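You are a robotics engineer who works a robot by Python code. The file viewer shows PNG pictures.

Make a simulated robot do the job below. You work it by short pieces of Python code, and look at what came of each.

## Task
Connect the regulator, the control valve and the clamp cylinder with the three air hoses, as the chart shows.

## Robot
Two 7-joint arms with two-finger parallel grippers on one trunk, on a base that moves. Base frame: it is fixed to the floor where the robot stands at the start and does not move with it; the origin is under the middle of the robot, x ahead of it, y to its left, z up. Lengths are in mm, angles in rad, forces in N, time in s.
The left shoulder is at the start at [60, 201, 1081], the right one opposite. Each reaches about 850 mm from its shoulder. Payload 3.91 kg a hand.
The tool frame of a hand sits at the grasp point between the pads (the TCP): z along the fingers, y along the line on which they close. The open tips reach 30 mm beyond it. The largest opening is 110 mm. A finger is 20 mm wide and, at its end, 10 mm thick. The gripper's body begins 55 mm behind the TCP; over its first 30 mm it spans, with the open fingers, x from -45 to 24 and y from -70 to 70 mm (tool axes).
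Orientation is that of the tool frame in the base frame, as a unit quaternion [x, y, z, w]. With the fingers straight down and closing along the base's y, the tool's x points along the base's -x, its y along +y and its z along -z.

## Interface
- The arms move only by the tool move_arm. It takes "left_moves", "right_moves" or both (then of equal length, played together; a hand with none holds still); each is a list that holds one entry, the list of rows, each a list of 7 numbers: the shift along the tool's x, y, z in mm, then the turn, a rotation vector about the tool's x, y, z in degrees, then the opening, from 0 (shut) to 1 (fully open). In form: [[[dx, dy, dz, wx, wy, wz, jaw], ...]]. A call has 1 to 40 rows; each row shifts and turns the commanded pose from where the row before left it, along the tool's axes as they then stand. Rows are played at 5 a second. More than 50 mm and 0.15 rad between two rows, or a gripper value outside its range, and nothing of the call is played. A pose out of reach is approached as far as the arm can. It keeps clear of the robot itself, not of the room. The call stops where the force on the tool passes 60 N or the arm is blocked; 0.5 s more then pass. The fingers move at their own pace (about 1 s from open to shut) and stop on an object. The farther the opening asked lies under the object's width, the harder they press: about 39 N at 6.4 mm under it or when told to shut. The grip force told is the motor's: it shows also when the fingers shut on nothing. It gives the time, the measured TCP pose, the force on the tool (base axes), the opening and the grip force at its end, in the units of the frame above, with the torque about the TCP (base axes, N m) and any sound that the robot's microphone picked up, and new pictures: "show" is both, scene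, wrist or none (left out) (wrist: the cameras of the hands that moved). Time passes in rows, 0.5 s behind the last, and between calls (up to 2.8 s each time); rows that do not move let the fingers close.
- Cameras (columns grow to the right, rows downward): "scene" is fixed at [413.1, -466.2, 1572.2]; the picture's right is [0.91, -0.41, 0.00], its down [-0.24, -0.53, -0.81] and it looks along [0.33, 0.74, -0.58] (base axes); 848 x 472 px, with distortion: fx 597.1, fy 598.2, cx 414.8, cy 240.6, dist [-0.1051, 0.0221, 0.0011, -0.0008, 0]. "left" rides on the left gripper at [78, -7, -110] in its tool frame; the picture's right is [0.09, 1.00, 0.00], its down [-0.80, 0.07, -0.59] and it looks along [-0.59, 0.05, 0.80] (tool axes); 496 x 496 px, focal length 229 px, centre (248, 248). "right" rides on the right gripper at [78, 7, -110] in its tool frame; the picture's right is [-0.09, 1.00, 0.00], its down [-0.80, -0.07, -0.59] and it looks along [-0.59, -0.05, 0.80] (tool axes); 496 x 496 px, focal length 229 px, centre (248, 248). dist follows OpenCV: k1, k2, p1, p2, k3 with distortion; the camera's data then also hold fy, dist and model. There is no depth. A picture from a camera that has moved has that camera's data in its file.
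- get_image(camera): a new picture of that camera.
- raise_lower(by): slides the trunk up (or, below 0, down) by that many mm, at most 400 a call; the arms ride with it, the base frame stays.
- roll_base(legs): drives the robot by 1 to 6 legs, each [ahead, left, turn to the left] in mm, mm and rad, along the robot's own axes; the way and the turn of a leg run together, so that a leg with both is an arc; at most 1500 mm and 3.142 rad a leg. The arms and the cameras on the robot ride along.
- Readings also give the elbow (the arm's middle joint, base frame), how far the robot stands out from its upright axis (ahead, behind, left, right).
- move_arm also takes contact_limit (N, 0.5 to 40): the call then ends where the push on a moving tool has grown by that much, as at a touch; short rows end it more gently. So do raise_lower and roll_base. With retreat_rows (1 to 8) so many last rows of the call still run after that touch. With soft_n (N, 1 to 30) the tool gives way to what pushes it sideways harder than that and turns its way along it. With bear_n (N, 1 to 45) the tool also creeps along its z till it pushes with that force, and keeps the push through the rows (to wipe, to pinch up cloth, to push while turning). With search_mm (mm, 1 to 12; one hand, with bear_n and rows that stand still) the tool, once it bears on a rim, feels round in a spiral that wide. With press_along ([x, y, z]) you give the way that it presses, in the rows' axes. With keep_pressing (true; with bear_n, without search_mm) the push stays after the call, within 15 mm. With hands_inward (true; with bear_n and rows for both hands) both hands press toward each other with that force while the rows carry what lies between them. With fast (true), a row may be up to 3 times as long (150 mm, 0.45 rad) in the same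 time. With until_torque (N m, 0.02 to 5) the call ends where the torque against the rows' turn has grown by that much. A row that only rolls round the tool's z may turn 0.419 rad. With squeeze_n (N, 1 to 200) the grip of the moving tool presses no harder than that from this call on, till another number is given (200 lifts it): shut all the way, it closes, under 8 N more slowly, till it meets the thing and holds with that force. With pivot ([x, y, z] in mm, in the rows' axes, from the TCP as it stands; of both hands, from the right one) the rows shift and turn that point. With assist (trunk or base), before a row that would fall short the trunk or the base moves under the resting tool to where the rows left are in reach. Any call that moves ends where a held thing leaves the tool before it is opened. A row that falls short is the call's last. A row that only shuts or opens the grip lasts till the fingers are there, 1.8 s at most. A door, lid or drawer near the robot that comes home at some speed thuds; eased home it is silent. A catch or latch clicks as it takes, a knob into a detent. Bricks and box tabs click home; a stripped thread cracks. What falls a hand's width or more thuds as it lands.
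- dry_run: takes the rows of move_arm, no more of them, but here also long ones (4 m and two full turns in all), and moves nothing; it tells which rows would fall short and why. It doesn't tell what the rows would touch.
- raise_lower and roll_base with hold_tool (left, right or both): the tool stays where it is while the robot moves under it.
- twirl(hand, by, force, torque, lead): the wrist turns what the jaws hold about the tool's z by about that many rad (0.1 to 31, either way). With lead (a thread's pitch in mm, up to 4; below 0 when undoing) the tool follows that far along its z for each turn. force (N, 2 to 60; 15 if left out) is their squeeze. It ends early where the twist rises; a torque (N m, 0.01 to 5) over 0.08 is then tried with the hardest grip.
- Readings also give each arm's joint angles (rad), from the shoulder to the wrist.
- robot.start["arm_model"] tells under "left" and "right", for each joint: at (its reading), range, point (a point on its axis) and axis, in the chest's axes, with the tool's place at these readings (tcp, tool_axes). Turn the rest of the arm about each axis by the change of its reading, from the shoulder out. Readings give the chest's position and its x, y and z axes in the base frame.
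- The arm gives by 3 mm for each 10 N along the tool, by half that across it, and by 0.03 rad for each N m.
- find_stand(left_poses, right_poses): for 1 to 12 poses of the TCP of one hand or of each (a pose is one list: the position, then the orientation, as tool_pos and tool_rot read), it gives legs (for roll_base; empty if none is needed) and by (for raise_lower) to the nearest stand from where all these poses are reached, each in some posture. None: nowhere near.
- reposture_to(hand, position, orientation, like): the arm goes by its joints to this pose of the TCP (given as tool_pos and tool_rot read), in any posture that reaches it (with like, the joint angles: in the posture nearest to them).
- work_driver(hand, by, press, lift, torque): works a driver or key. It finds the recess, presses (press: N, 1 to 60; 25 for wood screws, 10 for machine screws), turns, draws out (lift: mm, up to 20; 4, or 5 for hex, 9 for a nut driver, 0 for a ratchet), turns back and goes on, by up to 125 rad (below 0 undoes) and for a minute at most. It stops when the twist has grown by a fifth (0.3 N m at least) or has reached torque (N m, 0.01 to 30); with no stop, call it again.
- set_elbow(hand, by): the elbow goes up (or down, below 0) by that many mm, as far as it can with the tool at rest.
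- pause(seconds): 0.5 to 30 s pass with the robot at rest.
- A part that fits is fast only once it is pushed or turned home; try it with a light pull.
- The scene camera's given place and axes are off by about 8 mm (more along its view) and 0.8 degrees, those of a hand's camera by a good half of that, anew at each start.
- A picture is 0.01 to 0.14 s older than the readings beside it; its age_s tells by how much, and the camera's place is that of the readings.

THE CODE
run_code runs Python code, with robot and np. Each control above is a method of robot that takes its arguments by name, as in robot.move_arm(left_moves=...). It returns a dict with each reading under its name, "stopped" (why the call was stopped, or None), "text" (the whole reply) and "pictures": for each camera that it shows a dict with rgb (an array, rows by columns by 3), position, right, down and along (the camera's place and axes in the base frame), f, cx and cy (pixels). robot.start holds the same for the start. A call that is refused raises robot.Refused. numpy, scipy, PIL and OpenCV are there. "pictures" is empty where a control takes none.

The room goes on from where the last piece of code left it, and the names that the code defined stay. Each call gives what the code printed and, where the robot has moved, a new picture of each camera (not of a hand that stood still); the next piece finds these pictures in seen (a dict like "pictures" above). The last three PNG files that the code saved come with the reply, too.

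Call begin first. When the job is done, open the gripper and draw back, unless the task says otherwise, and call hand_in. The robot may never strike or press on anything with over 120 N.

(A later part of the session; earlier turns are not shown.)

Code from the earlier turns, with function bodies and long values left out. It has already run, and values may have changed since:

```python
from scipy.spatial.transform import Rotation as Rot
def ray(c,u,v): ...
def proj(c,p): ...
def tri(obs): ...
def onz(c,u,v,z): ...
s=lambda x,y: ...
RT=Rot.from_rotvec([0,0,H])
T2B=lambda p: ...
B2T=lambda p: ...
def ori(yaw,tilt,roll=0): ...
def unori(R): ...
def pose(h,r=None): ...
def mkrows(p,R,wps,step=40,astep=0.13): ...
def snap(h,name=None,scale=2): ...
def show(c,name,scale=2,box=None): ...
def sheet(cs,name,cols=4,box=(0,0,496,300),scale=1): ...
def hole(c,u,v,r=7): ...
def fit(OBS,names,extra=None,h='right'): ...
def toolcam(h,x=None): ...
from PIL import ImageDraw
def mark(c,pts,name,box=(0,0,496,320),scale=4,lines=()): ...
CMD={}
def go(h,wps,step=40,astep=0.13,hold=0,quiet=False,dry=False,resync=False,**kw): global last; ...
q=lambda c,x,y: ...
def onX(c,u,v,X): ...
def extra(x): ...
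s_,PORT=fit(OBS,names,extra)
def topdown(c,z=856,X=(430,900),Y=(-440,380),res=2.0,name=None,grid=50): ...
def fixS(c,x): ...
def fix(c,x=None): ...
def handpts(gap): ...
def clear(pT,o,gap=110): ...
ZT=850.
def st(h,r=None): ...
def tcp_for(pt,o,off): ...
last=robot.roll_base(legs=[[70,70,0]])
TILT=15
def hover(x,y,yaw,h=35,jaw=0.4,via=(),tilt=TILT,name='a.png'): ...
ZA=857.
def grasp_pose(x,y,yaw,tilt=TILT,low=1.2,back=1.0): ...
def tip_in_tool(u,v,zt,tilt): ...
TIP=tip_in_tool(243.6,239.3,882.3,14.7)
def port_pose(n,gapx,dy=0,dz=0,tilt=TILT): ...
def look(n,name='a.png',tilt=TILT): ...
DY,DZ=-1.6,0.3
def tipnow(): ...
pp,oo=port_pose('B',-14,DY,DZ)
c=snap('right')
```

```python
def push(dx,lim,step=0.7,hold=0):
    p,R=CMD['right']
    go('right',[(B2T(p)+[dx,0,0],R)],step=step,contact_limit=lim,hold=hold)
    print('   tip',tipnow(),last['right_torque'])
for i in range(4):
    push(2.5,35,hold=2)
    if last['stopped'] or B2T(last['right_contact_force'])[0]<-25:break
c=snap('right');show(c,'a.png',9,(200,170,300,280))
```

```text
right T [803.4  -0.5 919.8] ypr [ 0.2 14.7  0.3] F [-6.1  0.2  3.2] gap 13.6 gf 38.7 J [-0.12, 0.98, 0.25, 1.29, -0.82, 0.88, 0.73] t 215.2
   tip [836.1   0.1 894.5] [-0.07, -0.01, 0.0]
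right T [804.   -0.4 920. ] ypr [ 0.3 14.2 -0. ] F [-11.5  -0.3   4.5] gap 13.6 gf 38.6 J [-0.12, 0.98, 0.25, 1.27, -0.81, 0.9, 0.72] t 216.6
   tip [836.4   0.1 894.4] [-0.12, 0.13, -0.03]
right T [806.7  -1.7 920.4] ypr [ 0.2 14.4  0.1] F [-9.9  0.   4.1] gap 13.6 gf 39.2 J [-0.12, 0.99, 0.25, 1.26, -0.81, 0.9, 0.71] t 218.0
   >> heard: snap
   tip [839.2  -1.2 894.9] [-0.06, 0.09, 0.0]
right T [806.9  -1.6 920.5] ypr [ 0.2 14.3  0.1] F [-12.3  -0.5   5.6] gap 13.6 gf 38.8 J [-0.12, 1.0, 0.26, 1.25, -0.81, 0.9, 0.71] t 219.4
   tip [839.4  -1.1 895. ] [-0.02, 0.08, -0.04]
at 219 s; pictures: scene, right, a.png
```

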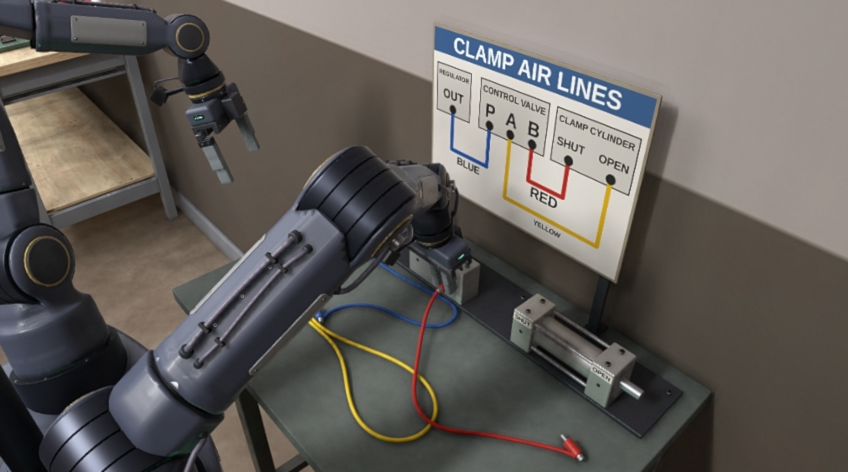

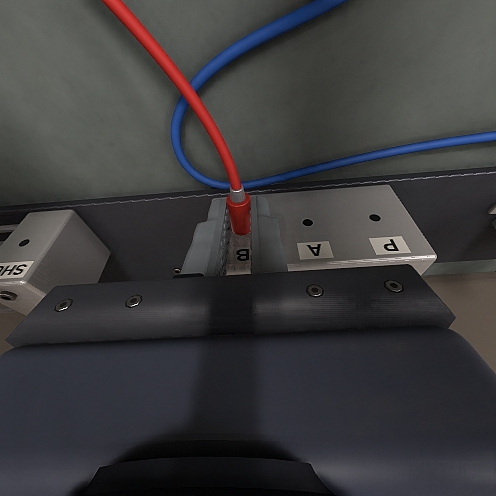

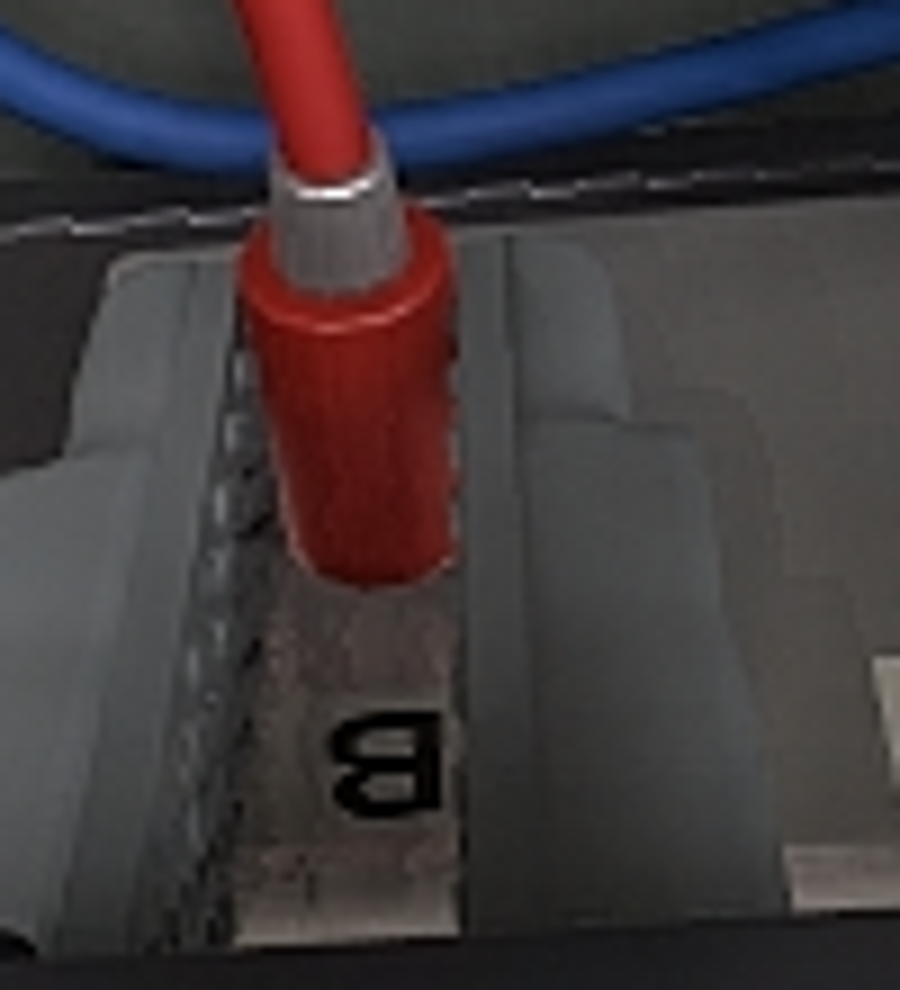

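```python
def Fx(): return B2T(last['right_contact_force'])[0]
for i in range(6):
    push(-2.0,35,hold=3)
    if Fx()>3.5:break
c=snap('right');show(c,'a.png',9,(200,170,300,280))
```

```text
right T [806.9  -1.6 920.4] ypr [ 0.2 14.4  0.1] F [-9.5 -0.5  4.7] gap 13.6 gf 39.2 J [-0.12, 0.99, 0.25, 1.25, -0.81, 0.9, 0.71] t 220.8
   tip [839.5  -1.1 894.9] [-0.04, 0.11, -0.04]
right T [806.8  -1.6 920.4] ypr [ 0.2 14.5  0.2] F [-4.9  1.5  1.8] gap 13.6 gf 38.7 J [-0.12, 0.99, 0.25, 1.26, -0.81, 0.89, 0.71] t 222.2
   tip [839.4  -1.1 895. ] [-0.03, 0.1, 0.0]
right T [806.7  -1.7 920.2] ypr [ 0.3 15.   0.2] F [0.  3.2 2.3] gap 13.6 gf 38.7 J [-0.12, 0.98, 0.25, 1.27, -0.82, 0.88, 0.72] t 223.6
   tip [839.5  -1.1 895.1] [0.05, -0.02, 0.07]
right T [806.5  -1.8 920.1] ypr [ 0.1 15.4  0.3] F [5.8 2.1 1.2] gap 13.6 gf 39.3 J [-0.12, 0.98, 0.25, 1.28, -0.82, 0.87, 0.73] t 225.0
   tip [839.4  -1.3 895.2] [0.09, -0.11, 0.05]
at 225 s; pictures: scene, a.png
```

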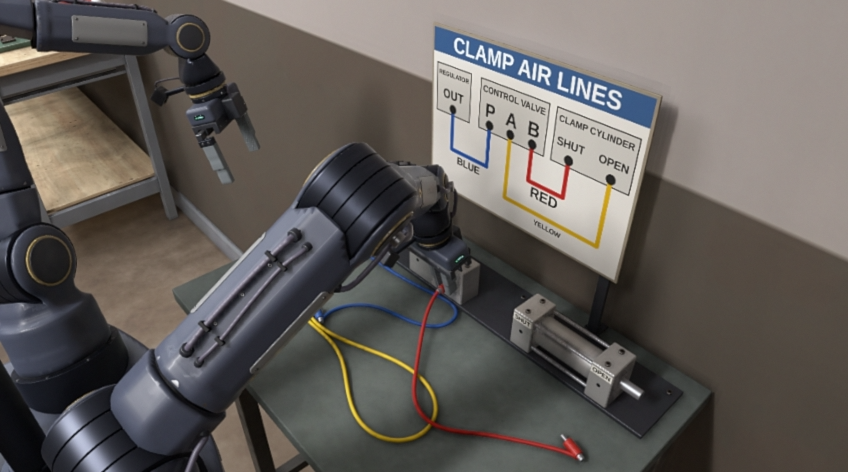

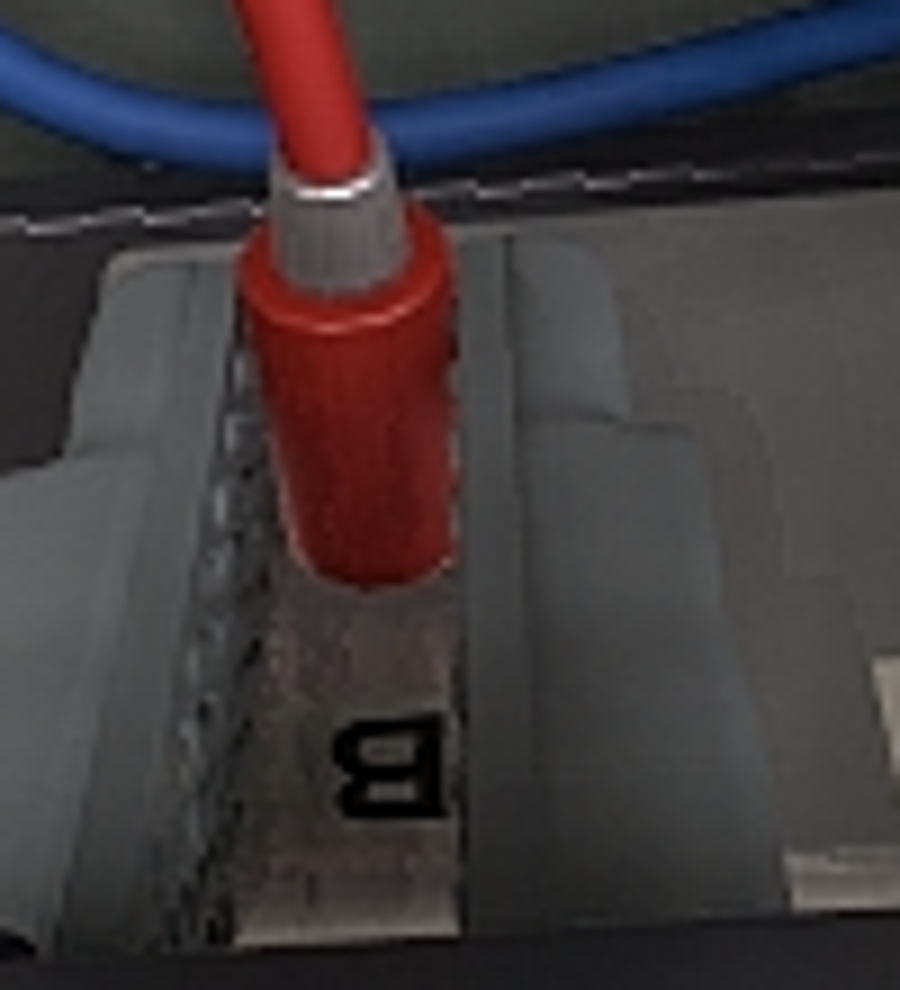

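```python
def release():
    p,R=CMD['right'];p=B2T(p)
    go('right',[(p+[2.5,0,0],R)],hold=1,quiet=True)
    go('right',[(p+[2.5,0,0],R,0.25)],hold=4)
    go('right',[(p+[-4,0,12],R,0.25),(p+[-25,0,60],R,0.25)],step=10,hold=1,quiet=True,contact_limit=8)
    st('right')
release()
c1=snap('right');show(c1,'b.png',5,(170,130,370,280))
go('right',[((730,-280,1000),(0,5),1.0)],hold=3)
c=snap('right');topdown(c,z=ZA,X=(600,840),Y=(-430,-150),res=4,name='a.png',grid=20)
```

```text
right T [807.3  -1.8 919.4] ypr [ 0.1 15.  -0.1] F [-0.2 -0.7  0.5] gap 27.2 gf 0.0 J [-0.12, 0.98, 0.25, 1.27, -0.82, 0.88, 0.72] t 227.1
right T [780.1  -0.5 979.3] ypr [ 0.1 14.9  0. ] F [-0.5  0.5 -0.5] gap 27.2 gf 0.1 J [-0.15, 0.84, 0.27, 1.36, -0.77, 0.96, 0.73] t 230.2
right T [ 727.5 -281.5  997.6] ypr [0.1 5.7 0.2] F [-0.8 -0.3 -0.1] gap 109.9 gf 0.0 J [0.41, 0.58, 0.3, 1.39, -0.55, 1.1, 0.05] t 232.5
at 233 s; pictures: scene, right, b.png, a.png
```

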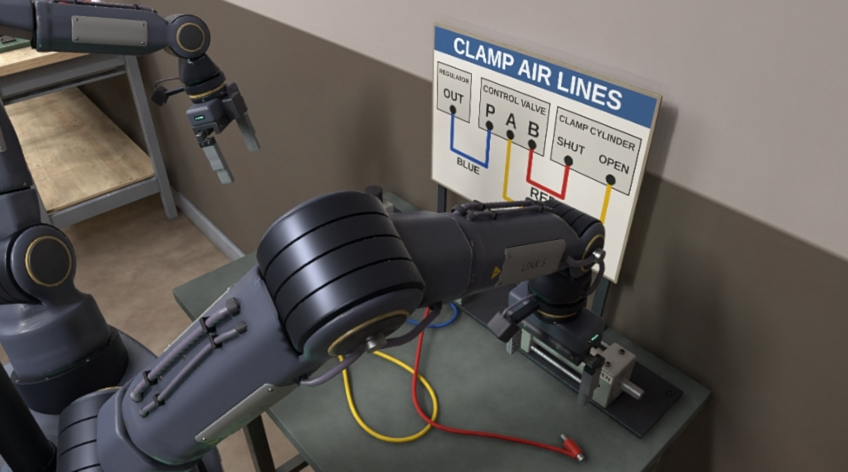

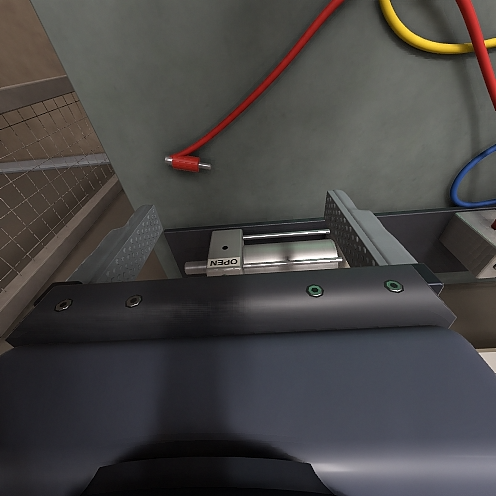

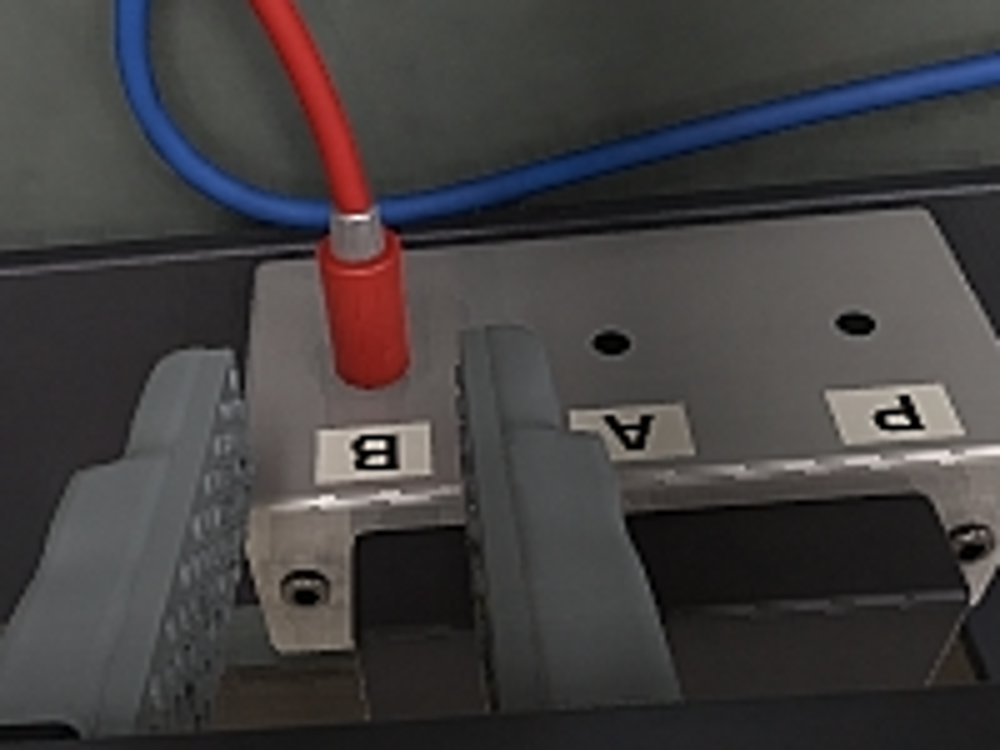

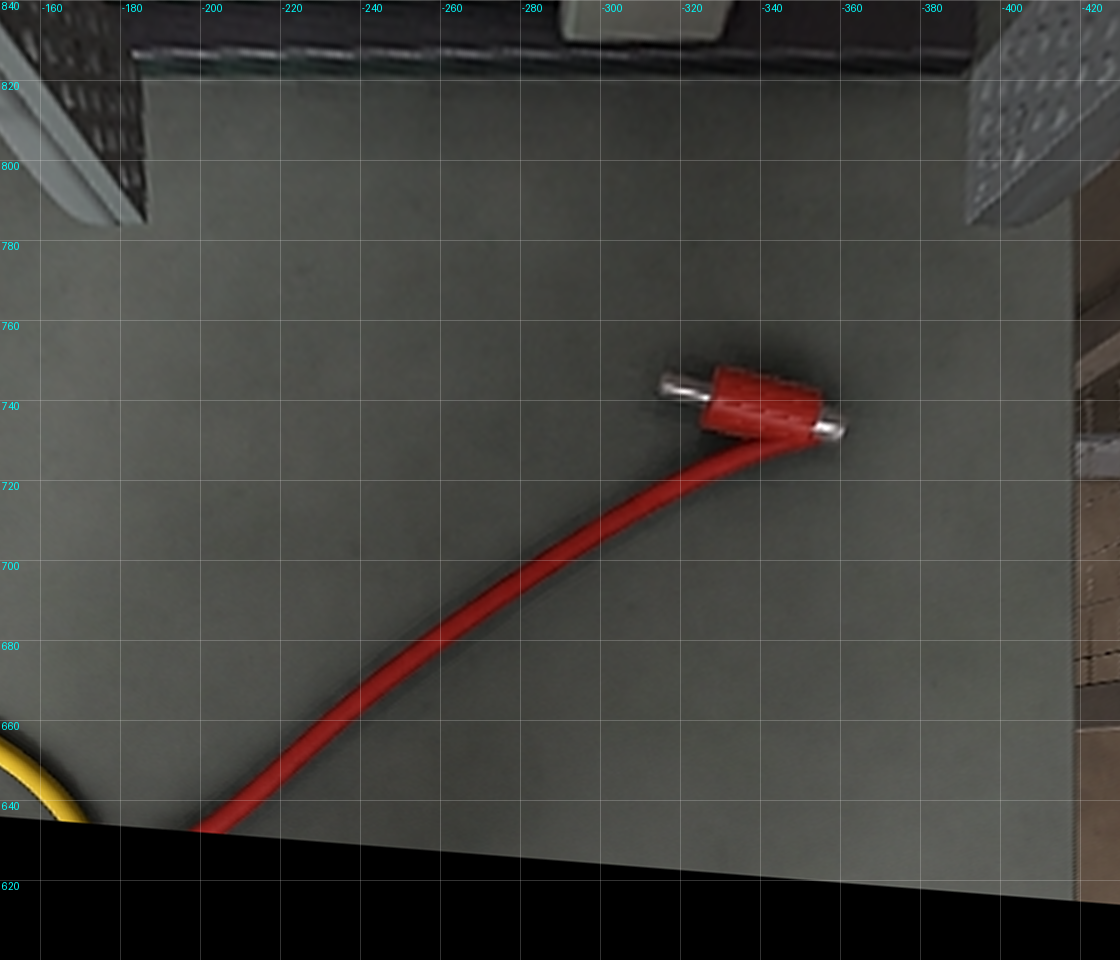

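```python
def pinch_pose(x,y,yaw,tilt=8):
    t=np.radians(tilt);z=ZT+1.0+30*np.cos(t)+10*abs(np.sin(t))
    d=np.array([np.cos(np.radians(yaw)),np.sin(np.radians(yaw))]);off=(z-853)*np.tan(t)
    return np.array([x-d[0]*off,y-d[1]*off,z]),(yaw,tilt)
p,o=pinch_pose(709,-302,-60);print(clear(p,o,22))
go('right',[(p+[0,0,50],o,0.2),(p+[0,0,20],o,0.2)],hold=3)
c1=snap('right')
go('right',[(p,o,0.2)],step=5,hold=1,contact_limit=5)
go('right',[(p,o,0.0)],hold=3,squeeze_n=14)
c2=snap('right')
go('right',[(p+[0,0,50],o),((705,-270,965),(-25,8))],step=10,astep=0.07,hold=6)
c3=snap('right');sheet([c1,c2,c3],'a.png',3,box=(150,120,350,300),scale=3)
```

```text
(np.float64(1.0), 'open', np.float64(41.9))
right T [ 704.1 -301.   898.8] ypr [-59.9   7.9   0.4] F [0.5 0.2 0.1] gap 22.5 gf 0.0 J [0.28, 0.67, -0.01, 1.55, -0.6, 0.79, 1.15] t 235.2
right T [ 705.3 -298.7  880.1] ypr [-59.9   7.9   0.4] F [0.2 0.4 0.6] gap 22.5 gf 0.0 J [0.3, 0.71, 0.0, 1.55, -0.63, 0.76, 1.17] t 236.8
   >> stopped in row 5 (right hand): the force on the tool changed by as much as was asked; the commanded pose now lies on the row's line, as far along as the tool got
right T [ 707.4 -300.6  884.5] ypr [-59.9   8.   -0.3] F [ 0.4 -0.   0.6] gap 10.3 gf 0.1 J [0.29, 0.71, -0.0, 1.54, -0.63, 0.78, 1.17] t 238.1
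right T [ 704.2 -271.   966.1] ypr [-24.8   8.1  -0.2] F [ 0.   0.1 -1.1] gap 4.9 gf 17.1 J [0.33, 0.54, 0.18, 1.57, -0.6, 0.91, 0.57] t 242.7
at 243 s; pictures: scene, right, a.png
```

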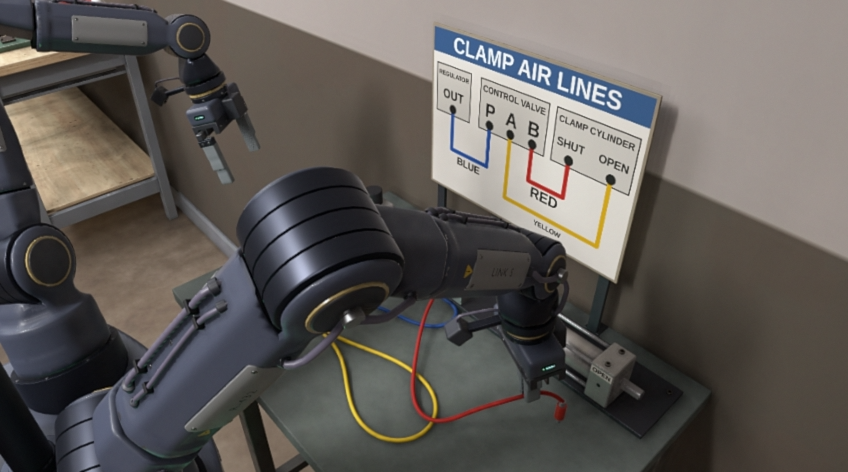

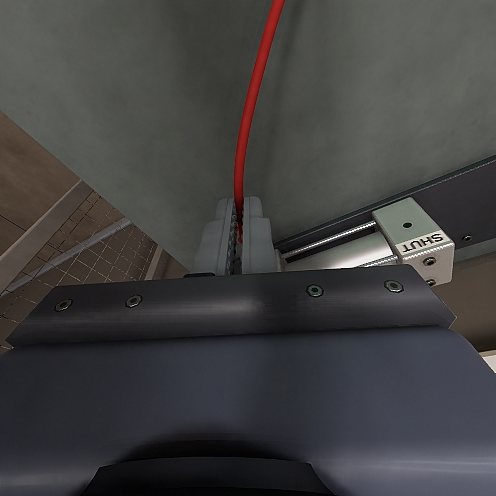

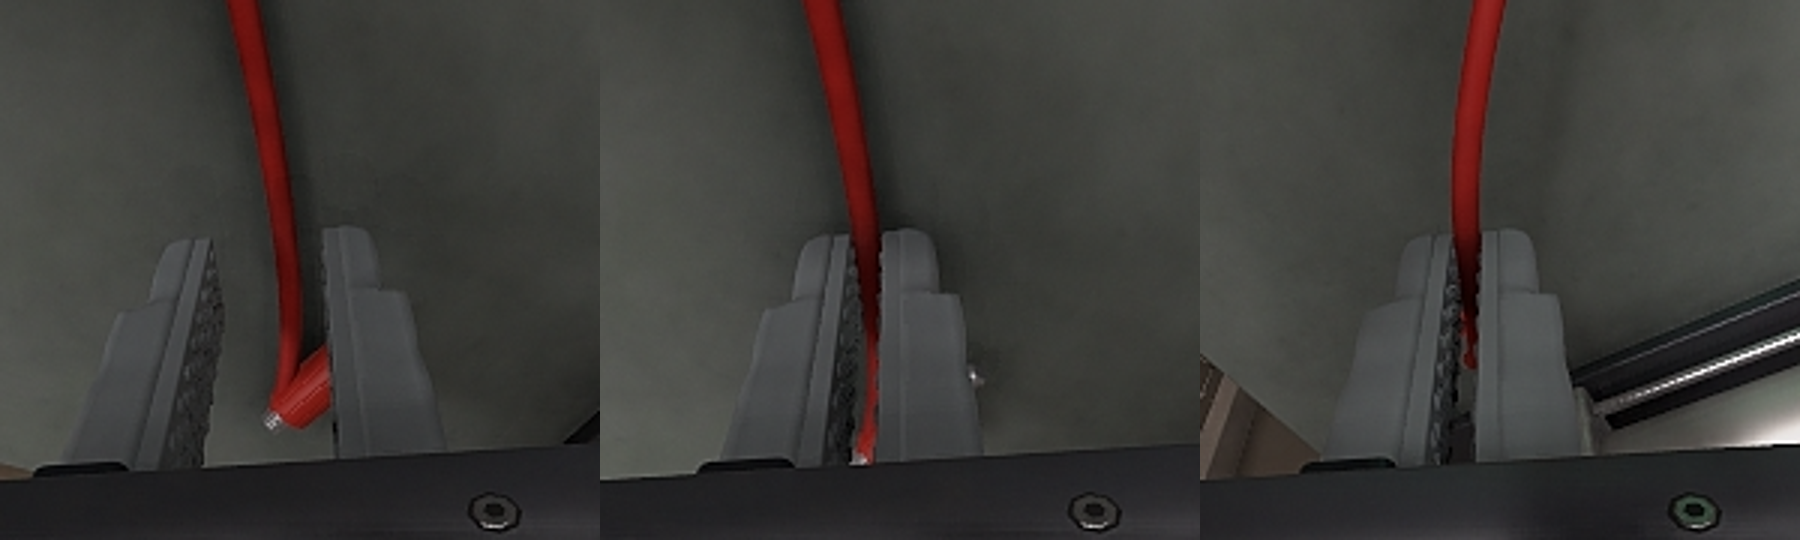

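```python
_go=go
def go(h,wps,**kw):
    r=_go(h,wps,**kw)
    if r is not None and not r['stopped'] and np.linalg.norm(r[h+'_contact_force'])<2.0 and kw.get('hold',0)>=2 and TRACK:
        p,R=CMD[h];pm,Rm=pose(h);CMD[h]=(p+0.3*(pm-p),R*Rot.from_rotvec(0.3*(R.inv()*Rm).as_rotvec()))
    return r
TRACK=True
o=(-25,8)
go('right',[((700,-268,950),o),((655,-247,915),o),((630,-236,886),o)],step=5,hold=2)
c1=snap('right')
go('right',[((630,-236,886),o,0.3)],hold=3,squeeze_n=200)
go('right',[((630,-236,930),o,0.3),((690,-260,960),(-20,10),0.6)],hold=3)
c=snap('right');topdown(c,z=ZA,X=(600,840),Y=(-400,-120),res=4,name='a.png',grid=20)
```

```text
right T [ 629.2 -236.3  888.5] ypr [-24.8   8.1  -0.2] F [ 0.5 -0.3  0.3] gap 4.9 gf 17.0 J [0.29, 0.53, 0.08, 1.94, -0.79, 0.58, 0.83] t 248.3
right T [ 629.5 -237.4  887.9] ypr [-24.8   8.   -0.2] F [-0.7  1.1  0.3] gap 32.7 gf 0.1 J [0.29, 0.53, 0.08, 1.94, -0.79, 0.59, 0.83] t 249.5
right T [ 691.1 -260.7  960.4] ypr [-20.3  10.    0.1] F [0.2 0.4 0.4] gap 65.9 gf 0.1 J [0.33, 0.5, 0.18, 1.68, -0.63, 0.82, 0.55] t 251.4
at 251 s; pictures: scene, right, a.png
```

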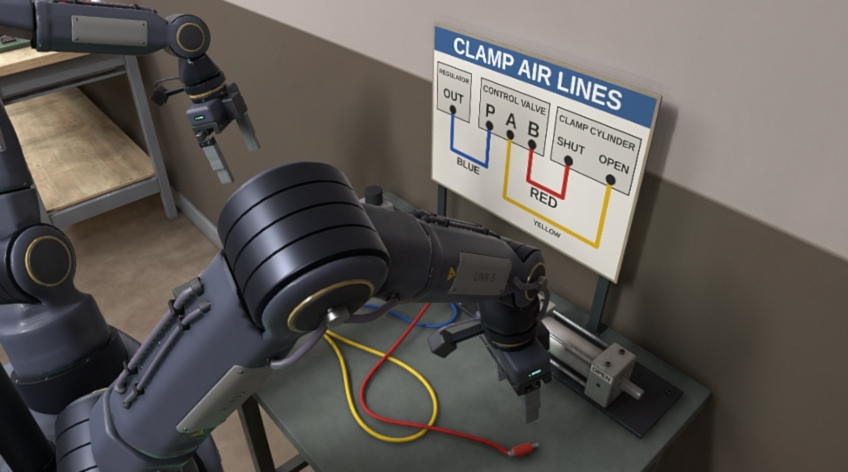

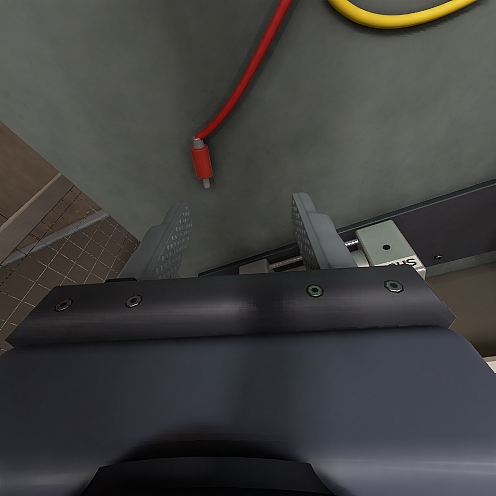

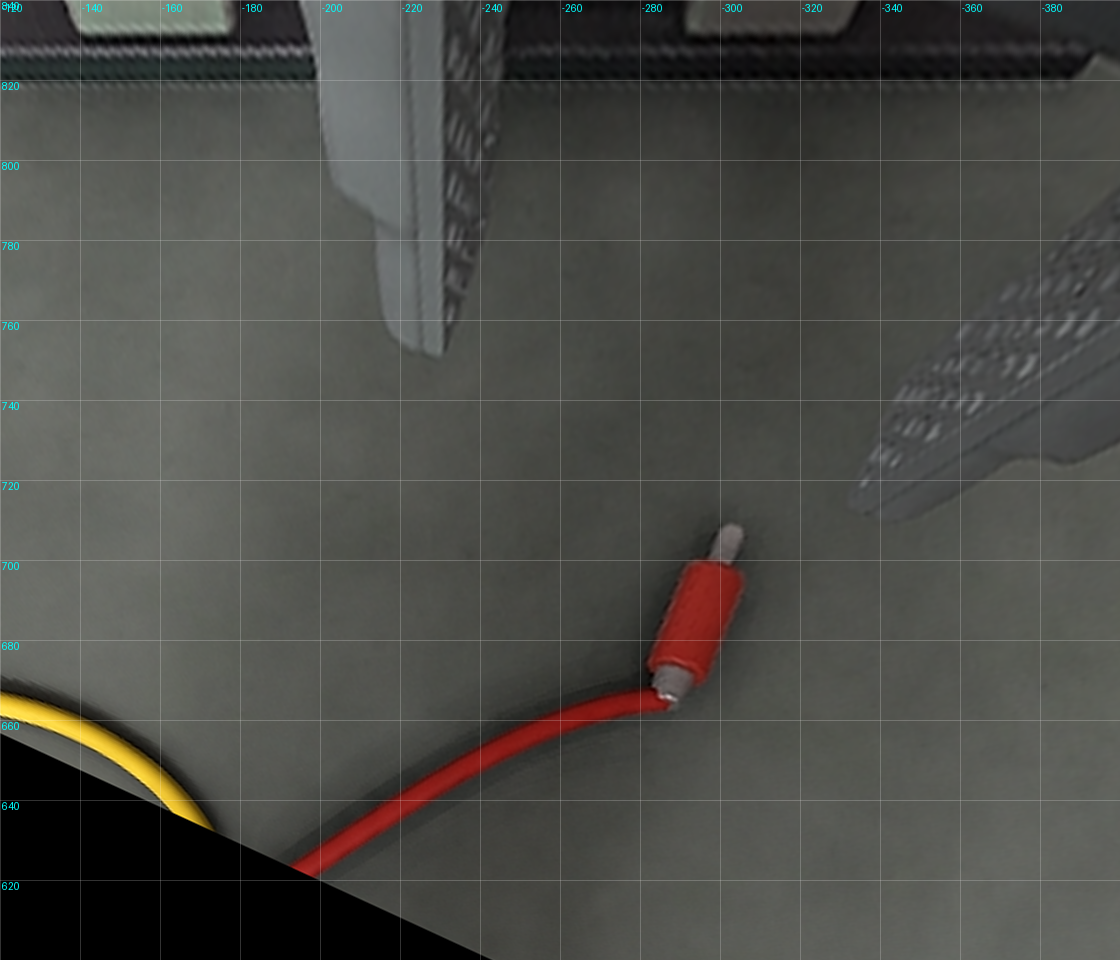

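```python
def hover(x,y,yaw,h=22,jaw=0.25,via=(),tilt=TILT,name='a.png'):
    p,o=grasp_pose(x,y,yaw,tilt)
    print('clear',clear(p,o,jaw*110))
    go('right',list(via)+[(p+[0,0,h],o,jaw)],hold=4)
    c=snap('right')
    im=topdown(c,z=ZA,X=(round(x)-45,round(x)+45),Y=(round(y)-45,round(y)+45),res=10,grid=10)
    d=ImageDraw.Draw(im);a=np.array([np.cos(np.radians(yaw)),np.sin(np.radians(yaw))]);b=np.array([-a[1],a[0]])
    f=lambda s_,t_:tuple((np.array([round(x)+45,round(y)+45])-(np.array([x,y])+s_*a+t_*b))[::-1]*10)
    d.line([f(-13,-7),f(13,-7),f(13,7),f(-13,7),f(-13,-7)],fill=(0,255,0));d.line([f(-21,0),f(25,0)],fill=(0,255,0))
    for sg in(-1,1):
        g=jaw*55;d.line([f(-11,sg*g),f(9,sg*g),f(9,sg*(g+10)),f(-11,sg*(g+10)),f(-11,sg*g)],fill=(255,0,255))
    im.save(name)
    return c
c=hover(683,-294,-21)
```

```text
clear (np.float64(1.2), 'barrel', np.float64(104.5))
right T [ 675.5 -290.   905.7] ypr [-20.9  14.9  -0. ] F [-0.4  0.2  0.3] gap 26.8 gf 0.0 J [0.4, 0.53, 0.11, 1.8, -0.79, 0.56, 0.63] t 252.6
at 253 s; pictures: scene, right, a.png
```

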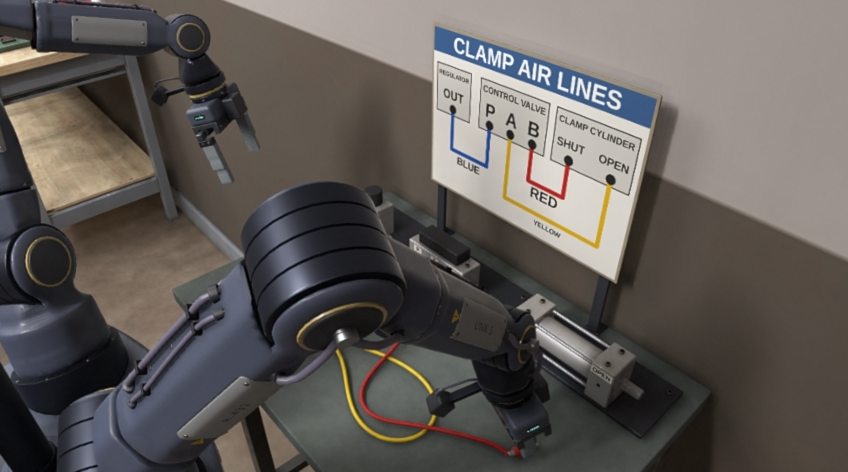

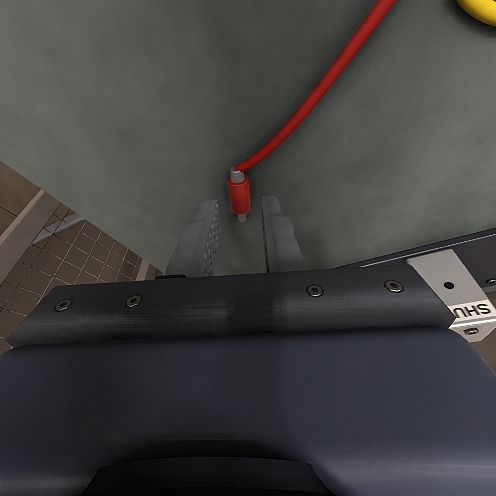

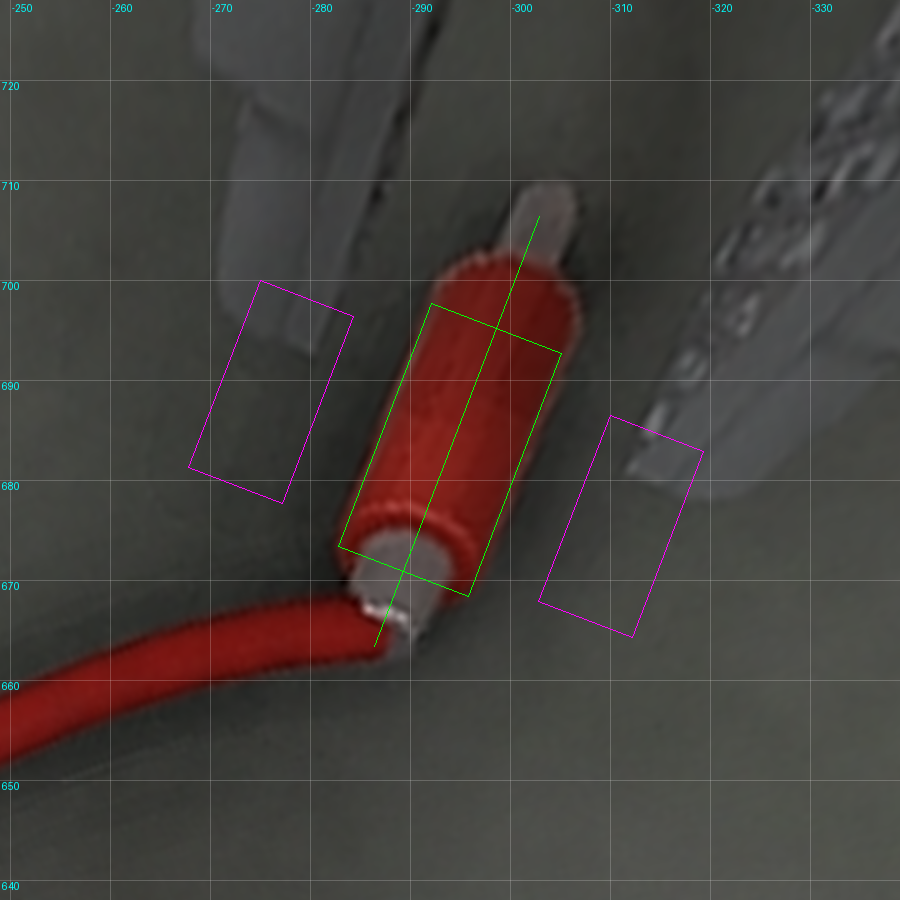

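```python
def grab(x,y,yaw,jaw=0.25,tilt=TILT):
    global ZG,TG,cg
    p,o=grasp_pose(x,y,yaw,tilt);zs=[]
    go('right',[(p+[0,0,6],o,jaw)],step=5,hold=2,contact_limit=5,quiet=True);zs.append(B2T(pose('right')[0])[2]-6)
    if last['stopped']:st('right');return
    go('right',[(p,o,jaw)],step=3,hold=3,contact_limit=5);zs.append(B2T(pose('right')[0])[2])
    c1=snap('right')
    if last['stopped']:return
    go('right',[(p,o,0.0)],hold=4,squeeze_n=200);zs.append(B2T(pose('right')[0])[2]);TG=unori(pose('right')[1])[1]
    c2=snap('right')
    go('right',[(p+[0,0,40],o)],step=8,hold=3);zs.append(B2T(pose('right')[0])[2]-40)
    cg=snap('right');ZG=np.mean(zs);print('z at grasp',np.array(zs),ZG,'tilt',TG)
    sheet([c1,c2,cg],'a.png',3,box=(205,170,275,260),scale=9)
grab(683.3,-294.3,-21.5)
```

```text
right T [ 676.3 -291.7  882.1] ypr [-21.2  14.8   0. ] F [ 0.3 -0.9 -0.1] gap 26.8 gf 0.0 J [0.39, 0.58, 0.07, 1.8, -0.82, 0.5, 0.67] t 255.7
right T [ 675.8 -291.7  882.2] ypr [-21.6  14.9   0.4] F [-1.1 -1.   1.6] gap 13.5 gf 39.1 J [0.39, 0.58, 0.07, 1.8, -0.82, 0.5, 0.68] t 256.8
right T [ 675.1 -292.4  922.5] ypr [-21.6  14.9   0.4] F [ 0.7 -0.4 -0.8] gap 13.5 gf 39.2 J [0.4, 0.5, 0.13, 1.79, -0.74, 0.6, 0.6] t 258.5
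z at grasp [883.4 882.1 882.2 882.5] 882.55 tilt 14.942915288538517
at 259 s; pictures: scene, right, a.png
```

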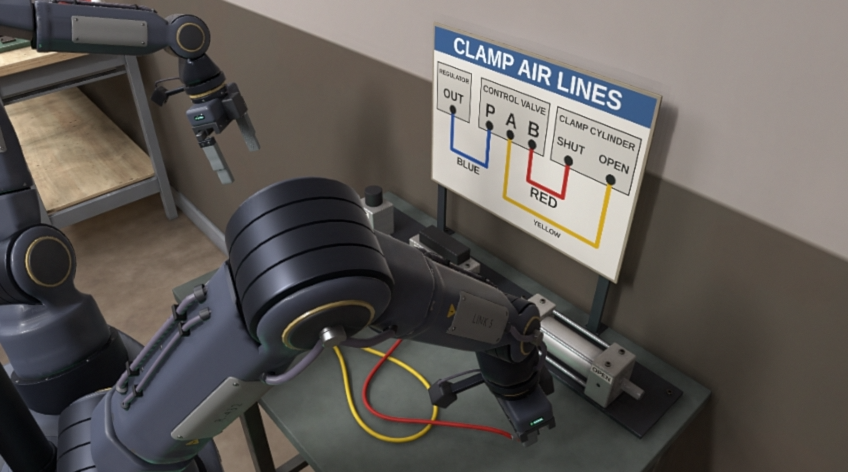

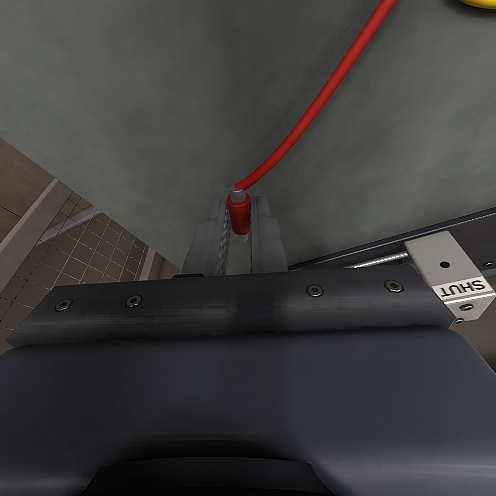

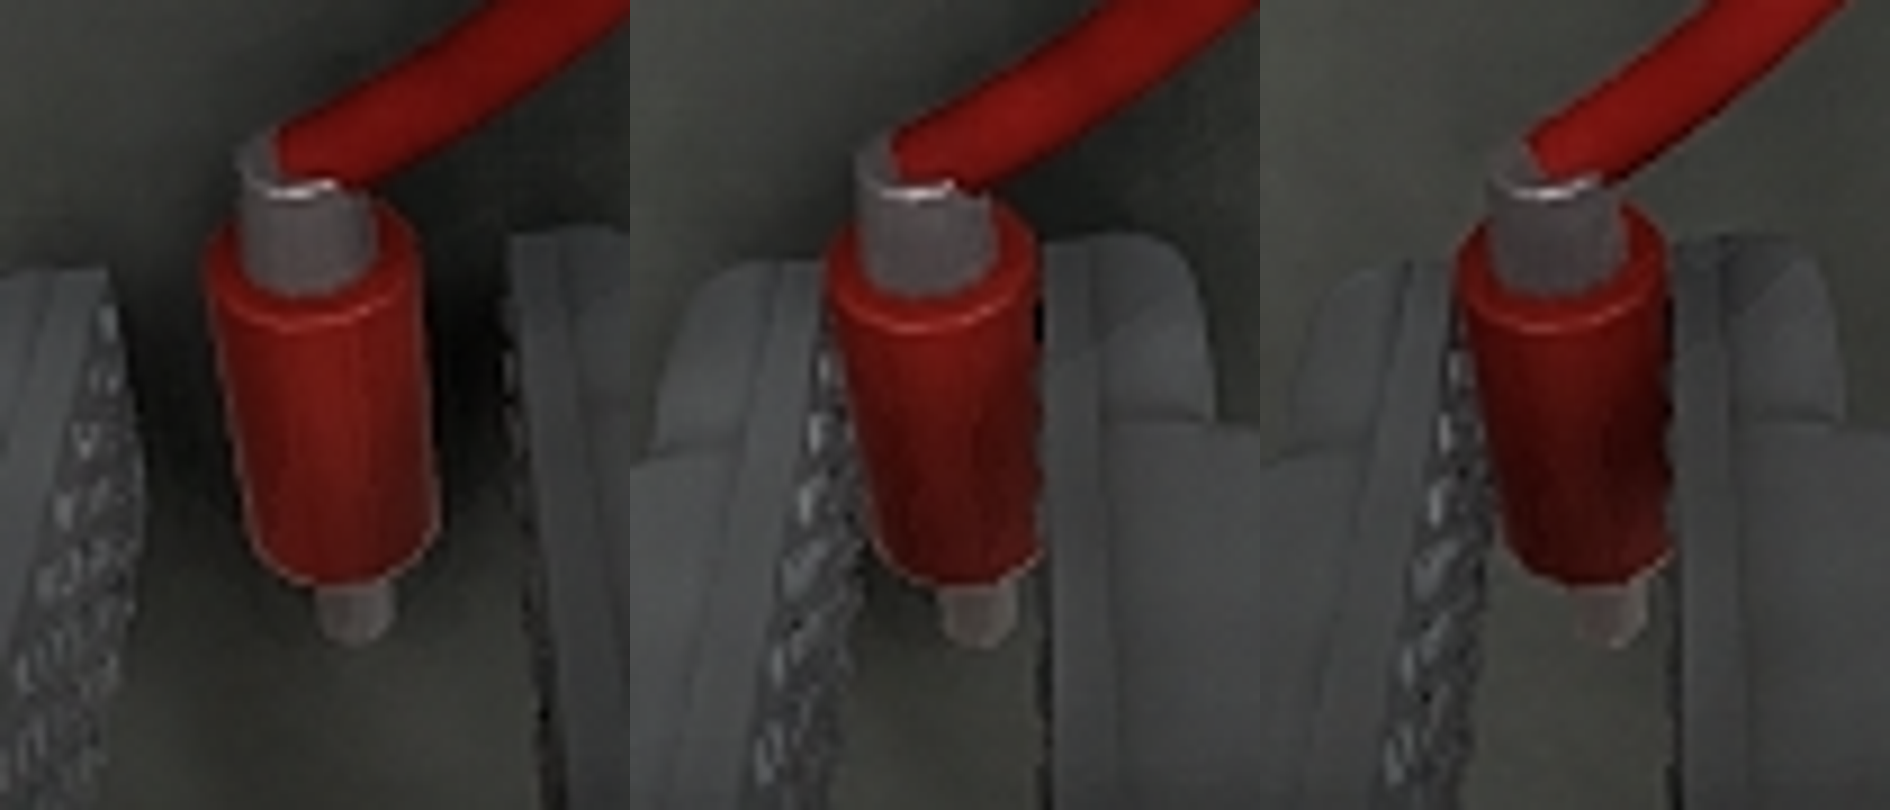

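```python
def approach(n,via=()):
    global DY,DZ,TRACK
    pp,oo=port_pose(n,12)
    print('clear',clear(*port_pose(n,-12),14))
    go('right',list(via)+[(pp+[-30,0,15],oo)],step=15,hold=2,quiet=True)
    go('right',[(pp+[-10,0,0],oo)],step=8,hold=2,quiet=True)
    TRACK=False
    go('right',[(pp,oo)],step=5,hold=4)
    c,e=look(n,'b.png');DY,DZ=e[1],0.6*e[2]
    pp,oo=port_pose(n,9,DY,DZ);go('right',[(pp,oo)],step=4,hold=4)
    c,e=look(n,'a.png');DY+=0.8*e[1];DZ+=0.4*e[2];print('DY,DZ',DY,DZ)
TIP=tip_in_tool(243.6,239.2,ZG,TG);print(TIP)
approach('SHUT',via=[((710,-240,945),(-10,15))])
```

```text
tip rel TCP (level frame) [ 33.1   0.3 -25.5]
[-25.4   0.3  33.2]
clear (np.float64(38.9), 'shut', np.float64(3.5))
right T [ 783.2 -158.5  920. ] ypr [ 0.1 15.1  0.1] F [ 1.1  0.4 -0.1] gap 13.5 gf 38.6 J [0.19, 0.78, 0.26, 1.47, -0.78, 0.77, 0.46] t 264.4
pred px 243.9 247.4 found 242.0 248.5 area 44 hole-tip (cmd pose) [12.  -2.3 -0.8] hole [ 827.2 -161.1  894.2] meas-cmd [ 1.1  0.7 -0.4]
right T [ 784.8 -161.5  920.4] ypr [ 0.1 15.1  0.1] F [ 0.1 -0.1  0. ] gap 13.5 gf 39.3 J [0.2, 0.79, 0.26, 1.45, -0.77, 0.77, 0.45] t 265.5
pred px 245.9 245.0 found 245.2 247.1 area 48 hole-tip (cmd pose) [9.  0.4 0.5] hole [ 827.2 -160.7  895. ] meas-cmd [-0.3  0.   0.4]
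DY,DZ -1.9837136125302208 -0.27379281962901125
at 266 s; pictures: scene, right, b.png, a.png
```

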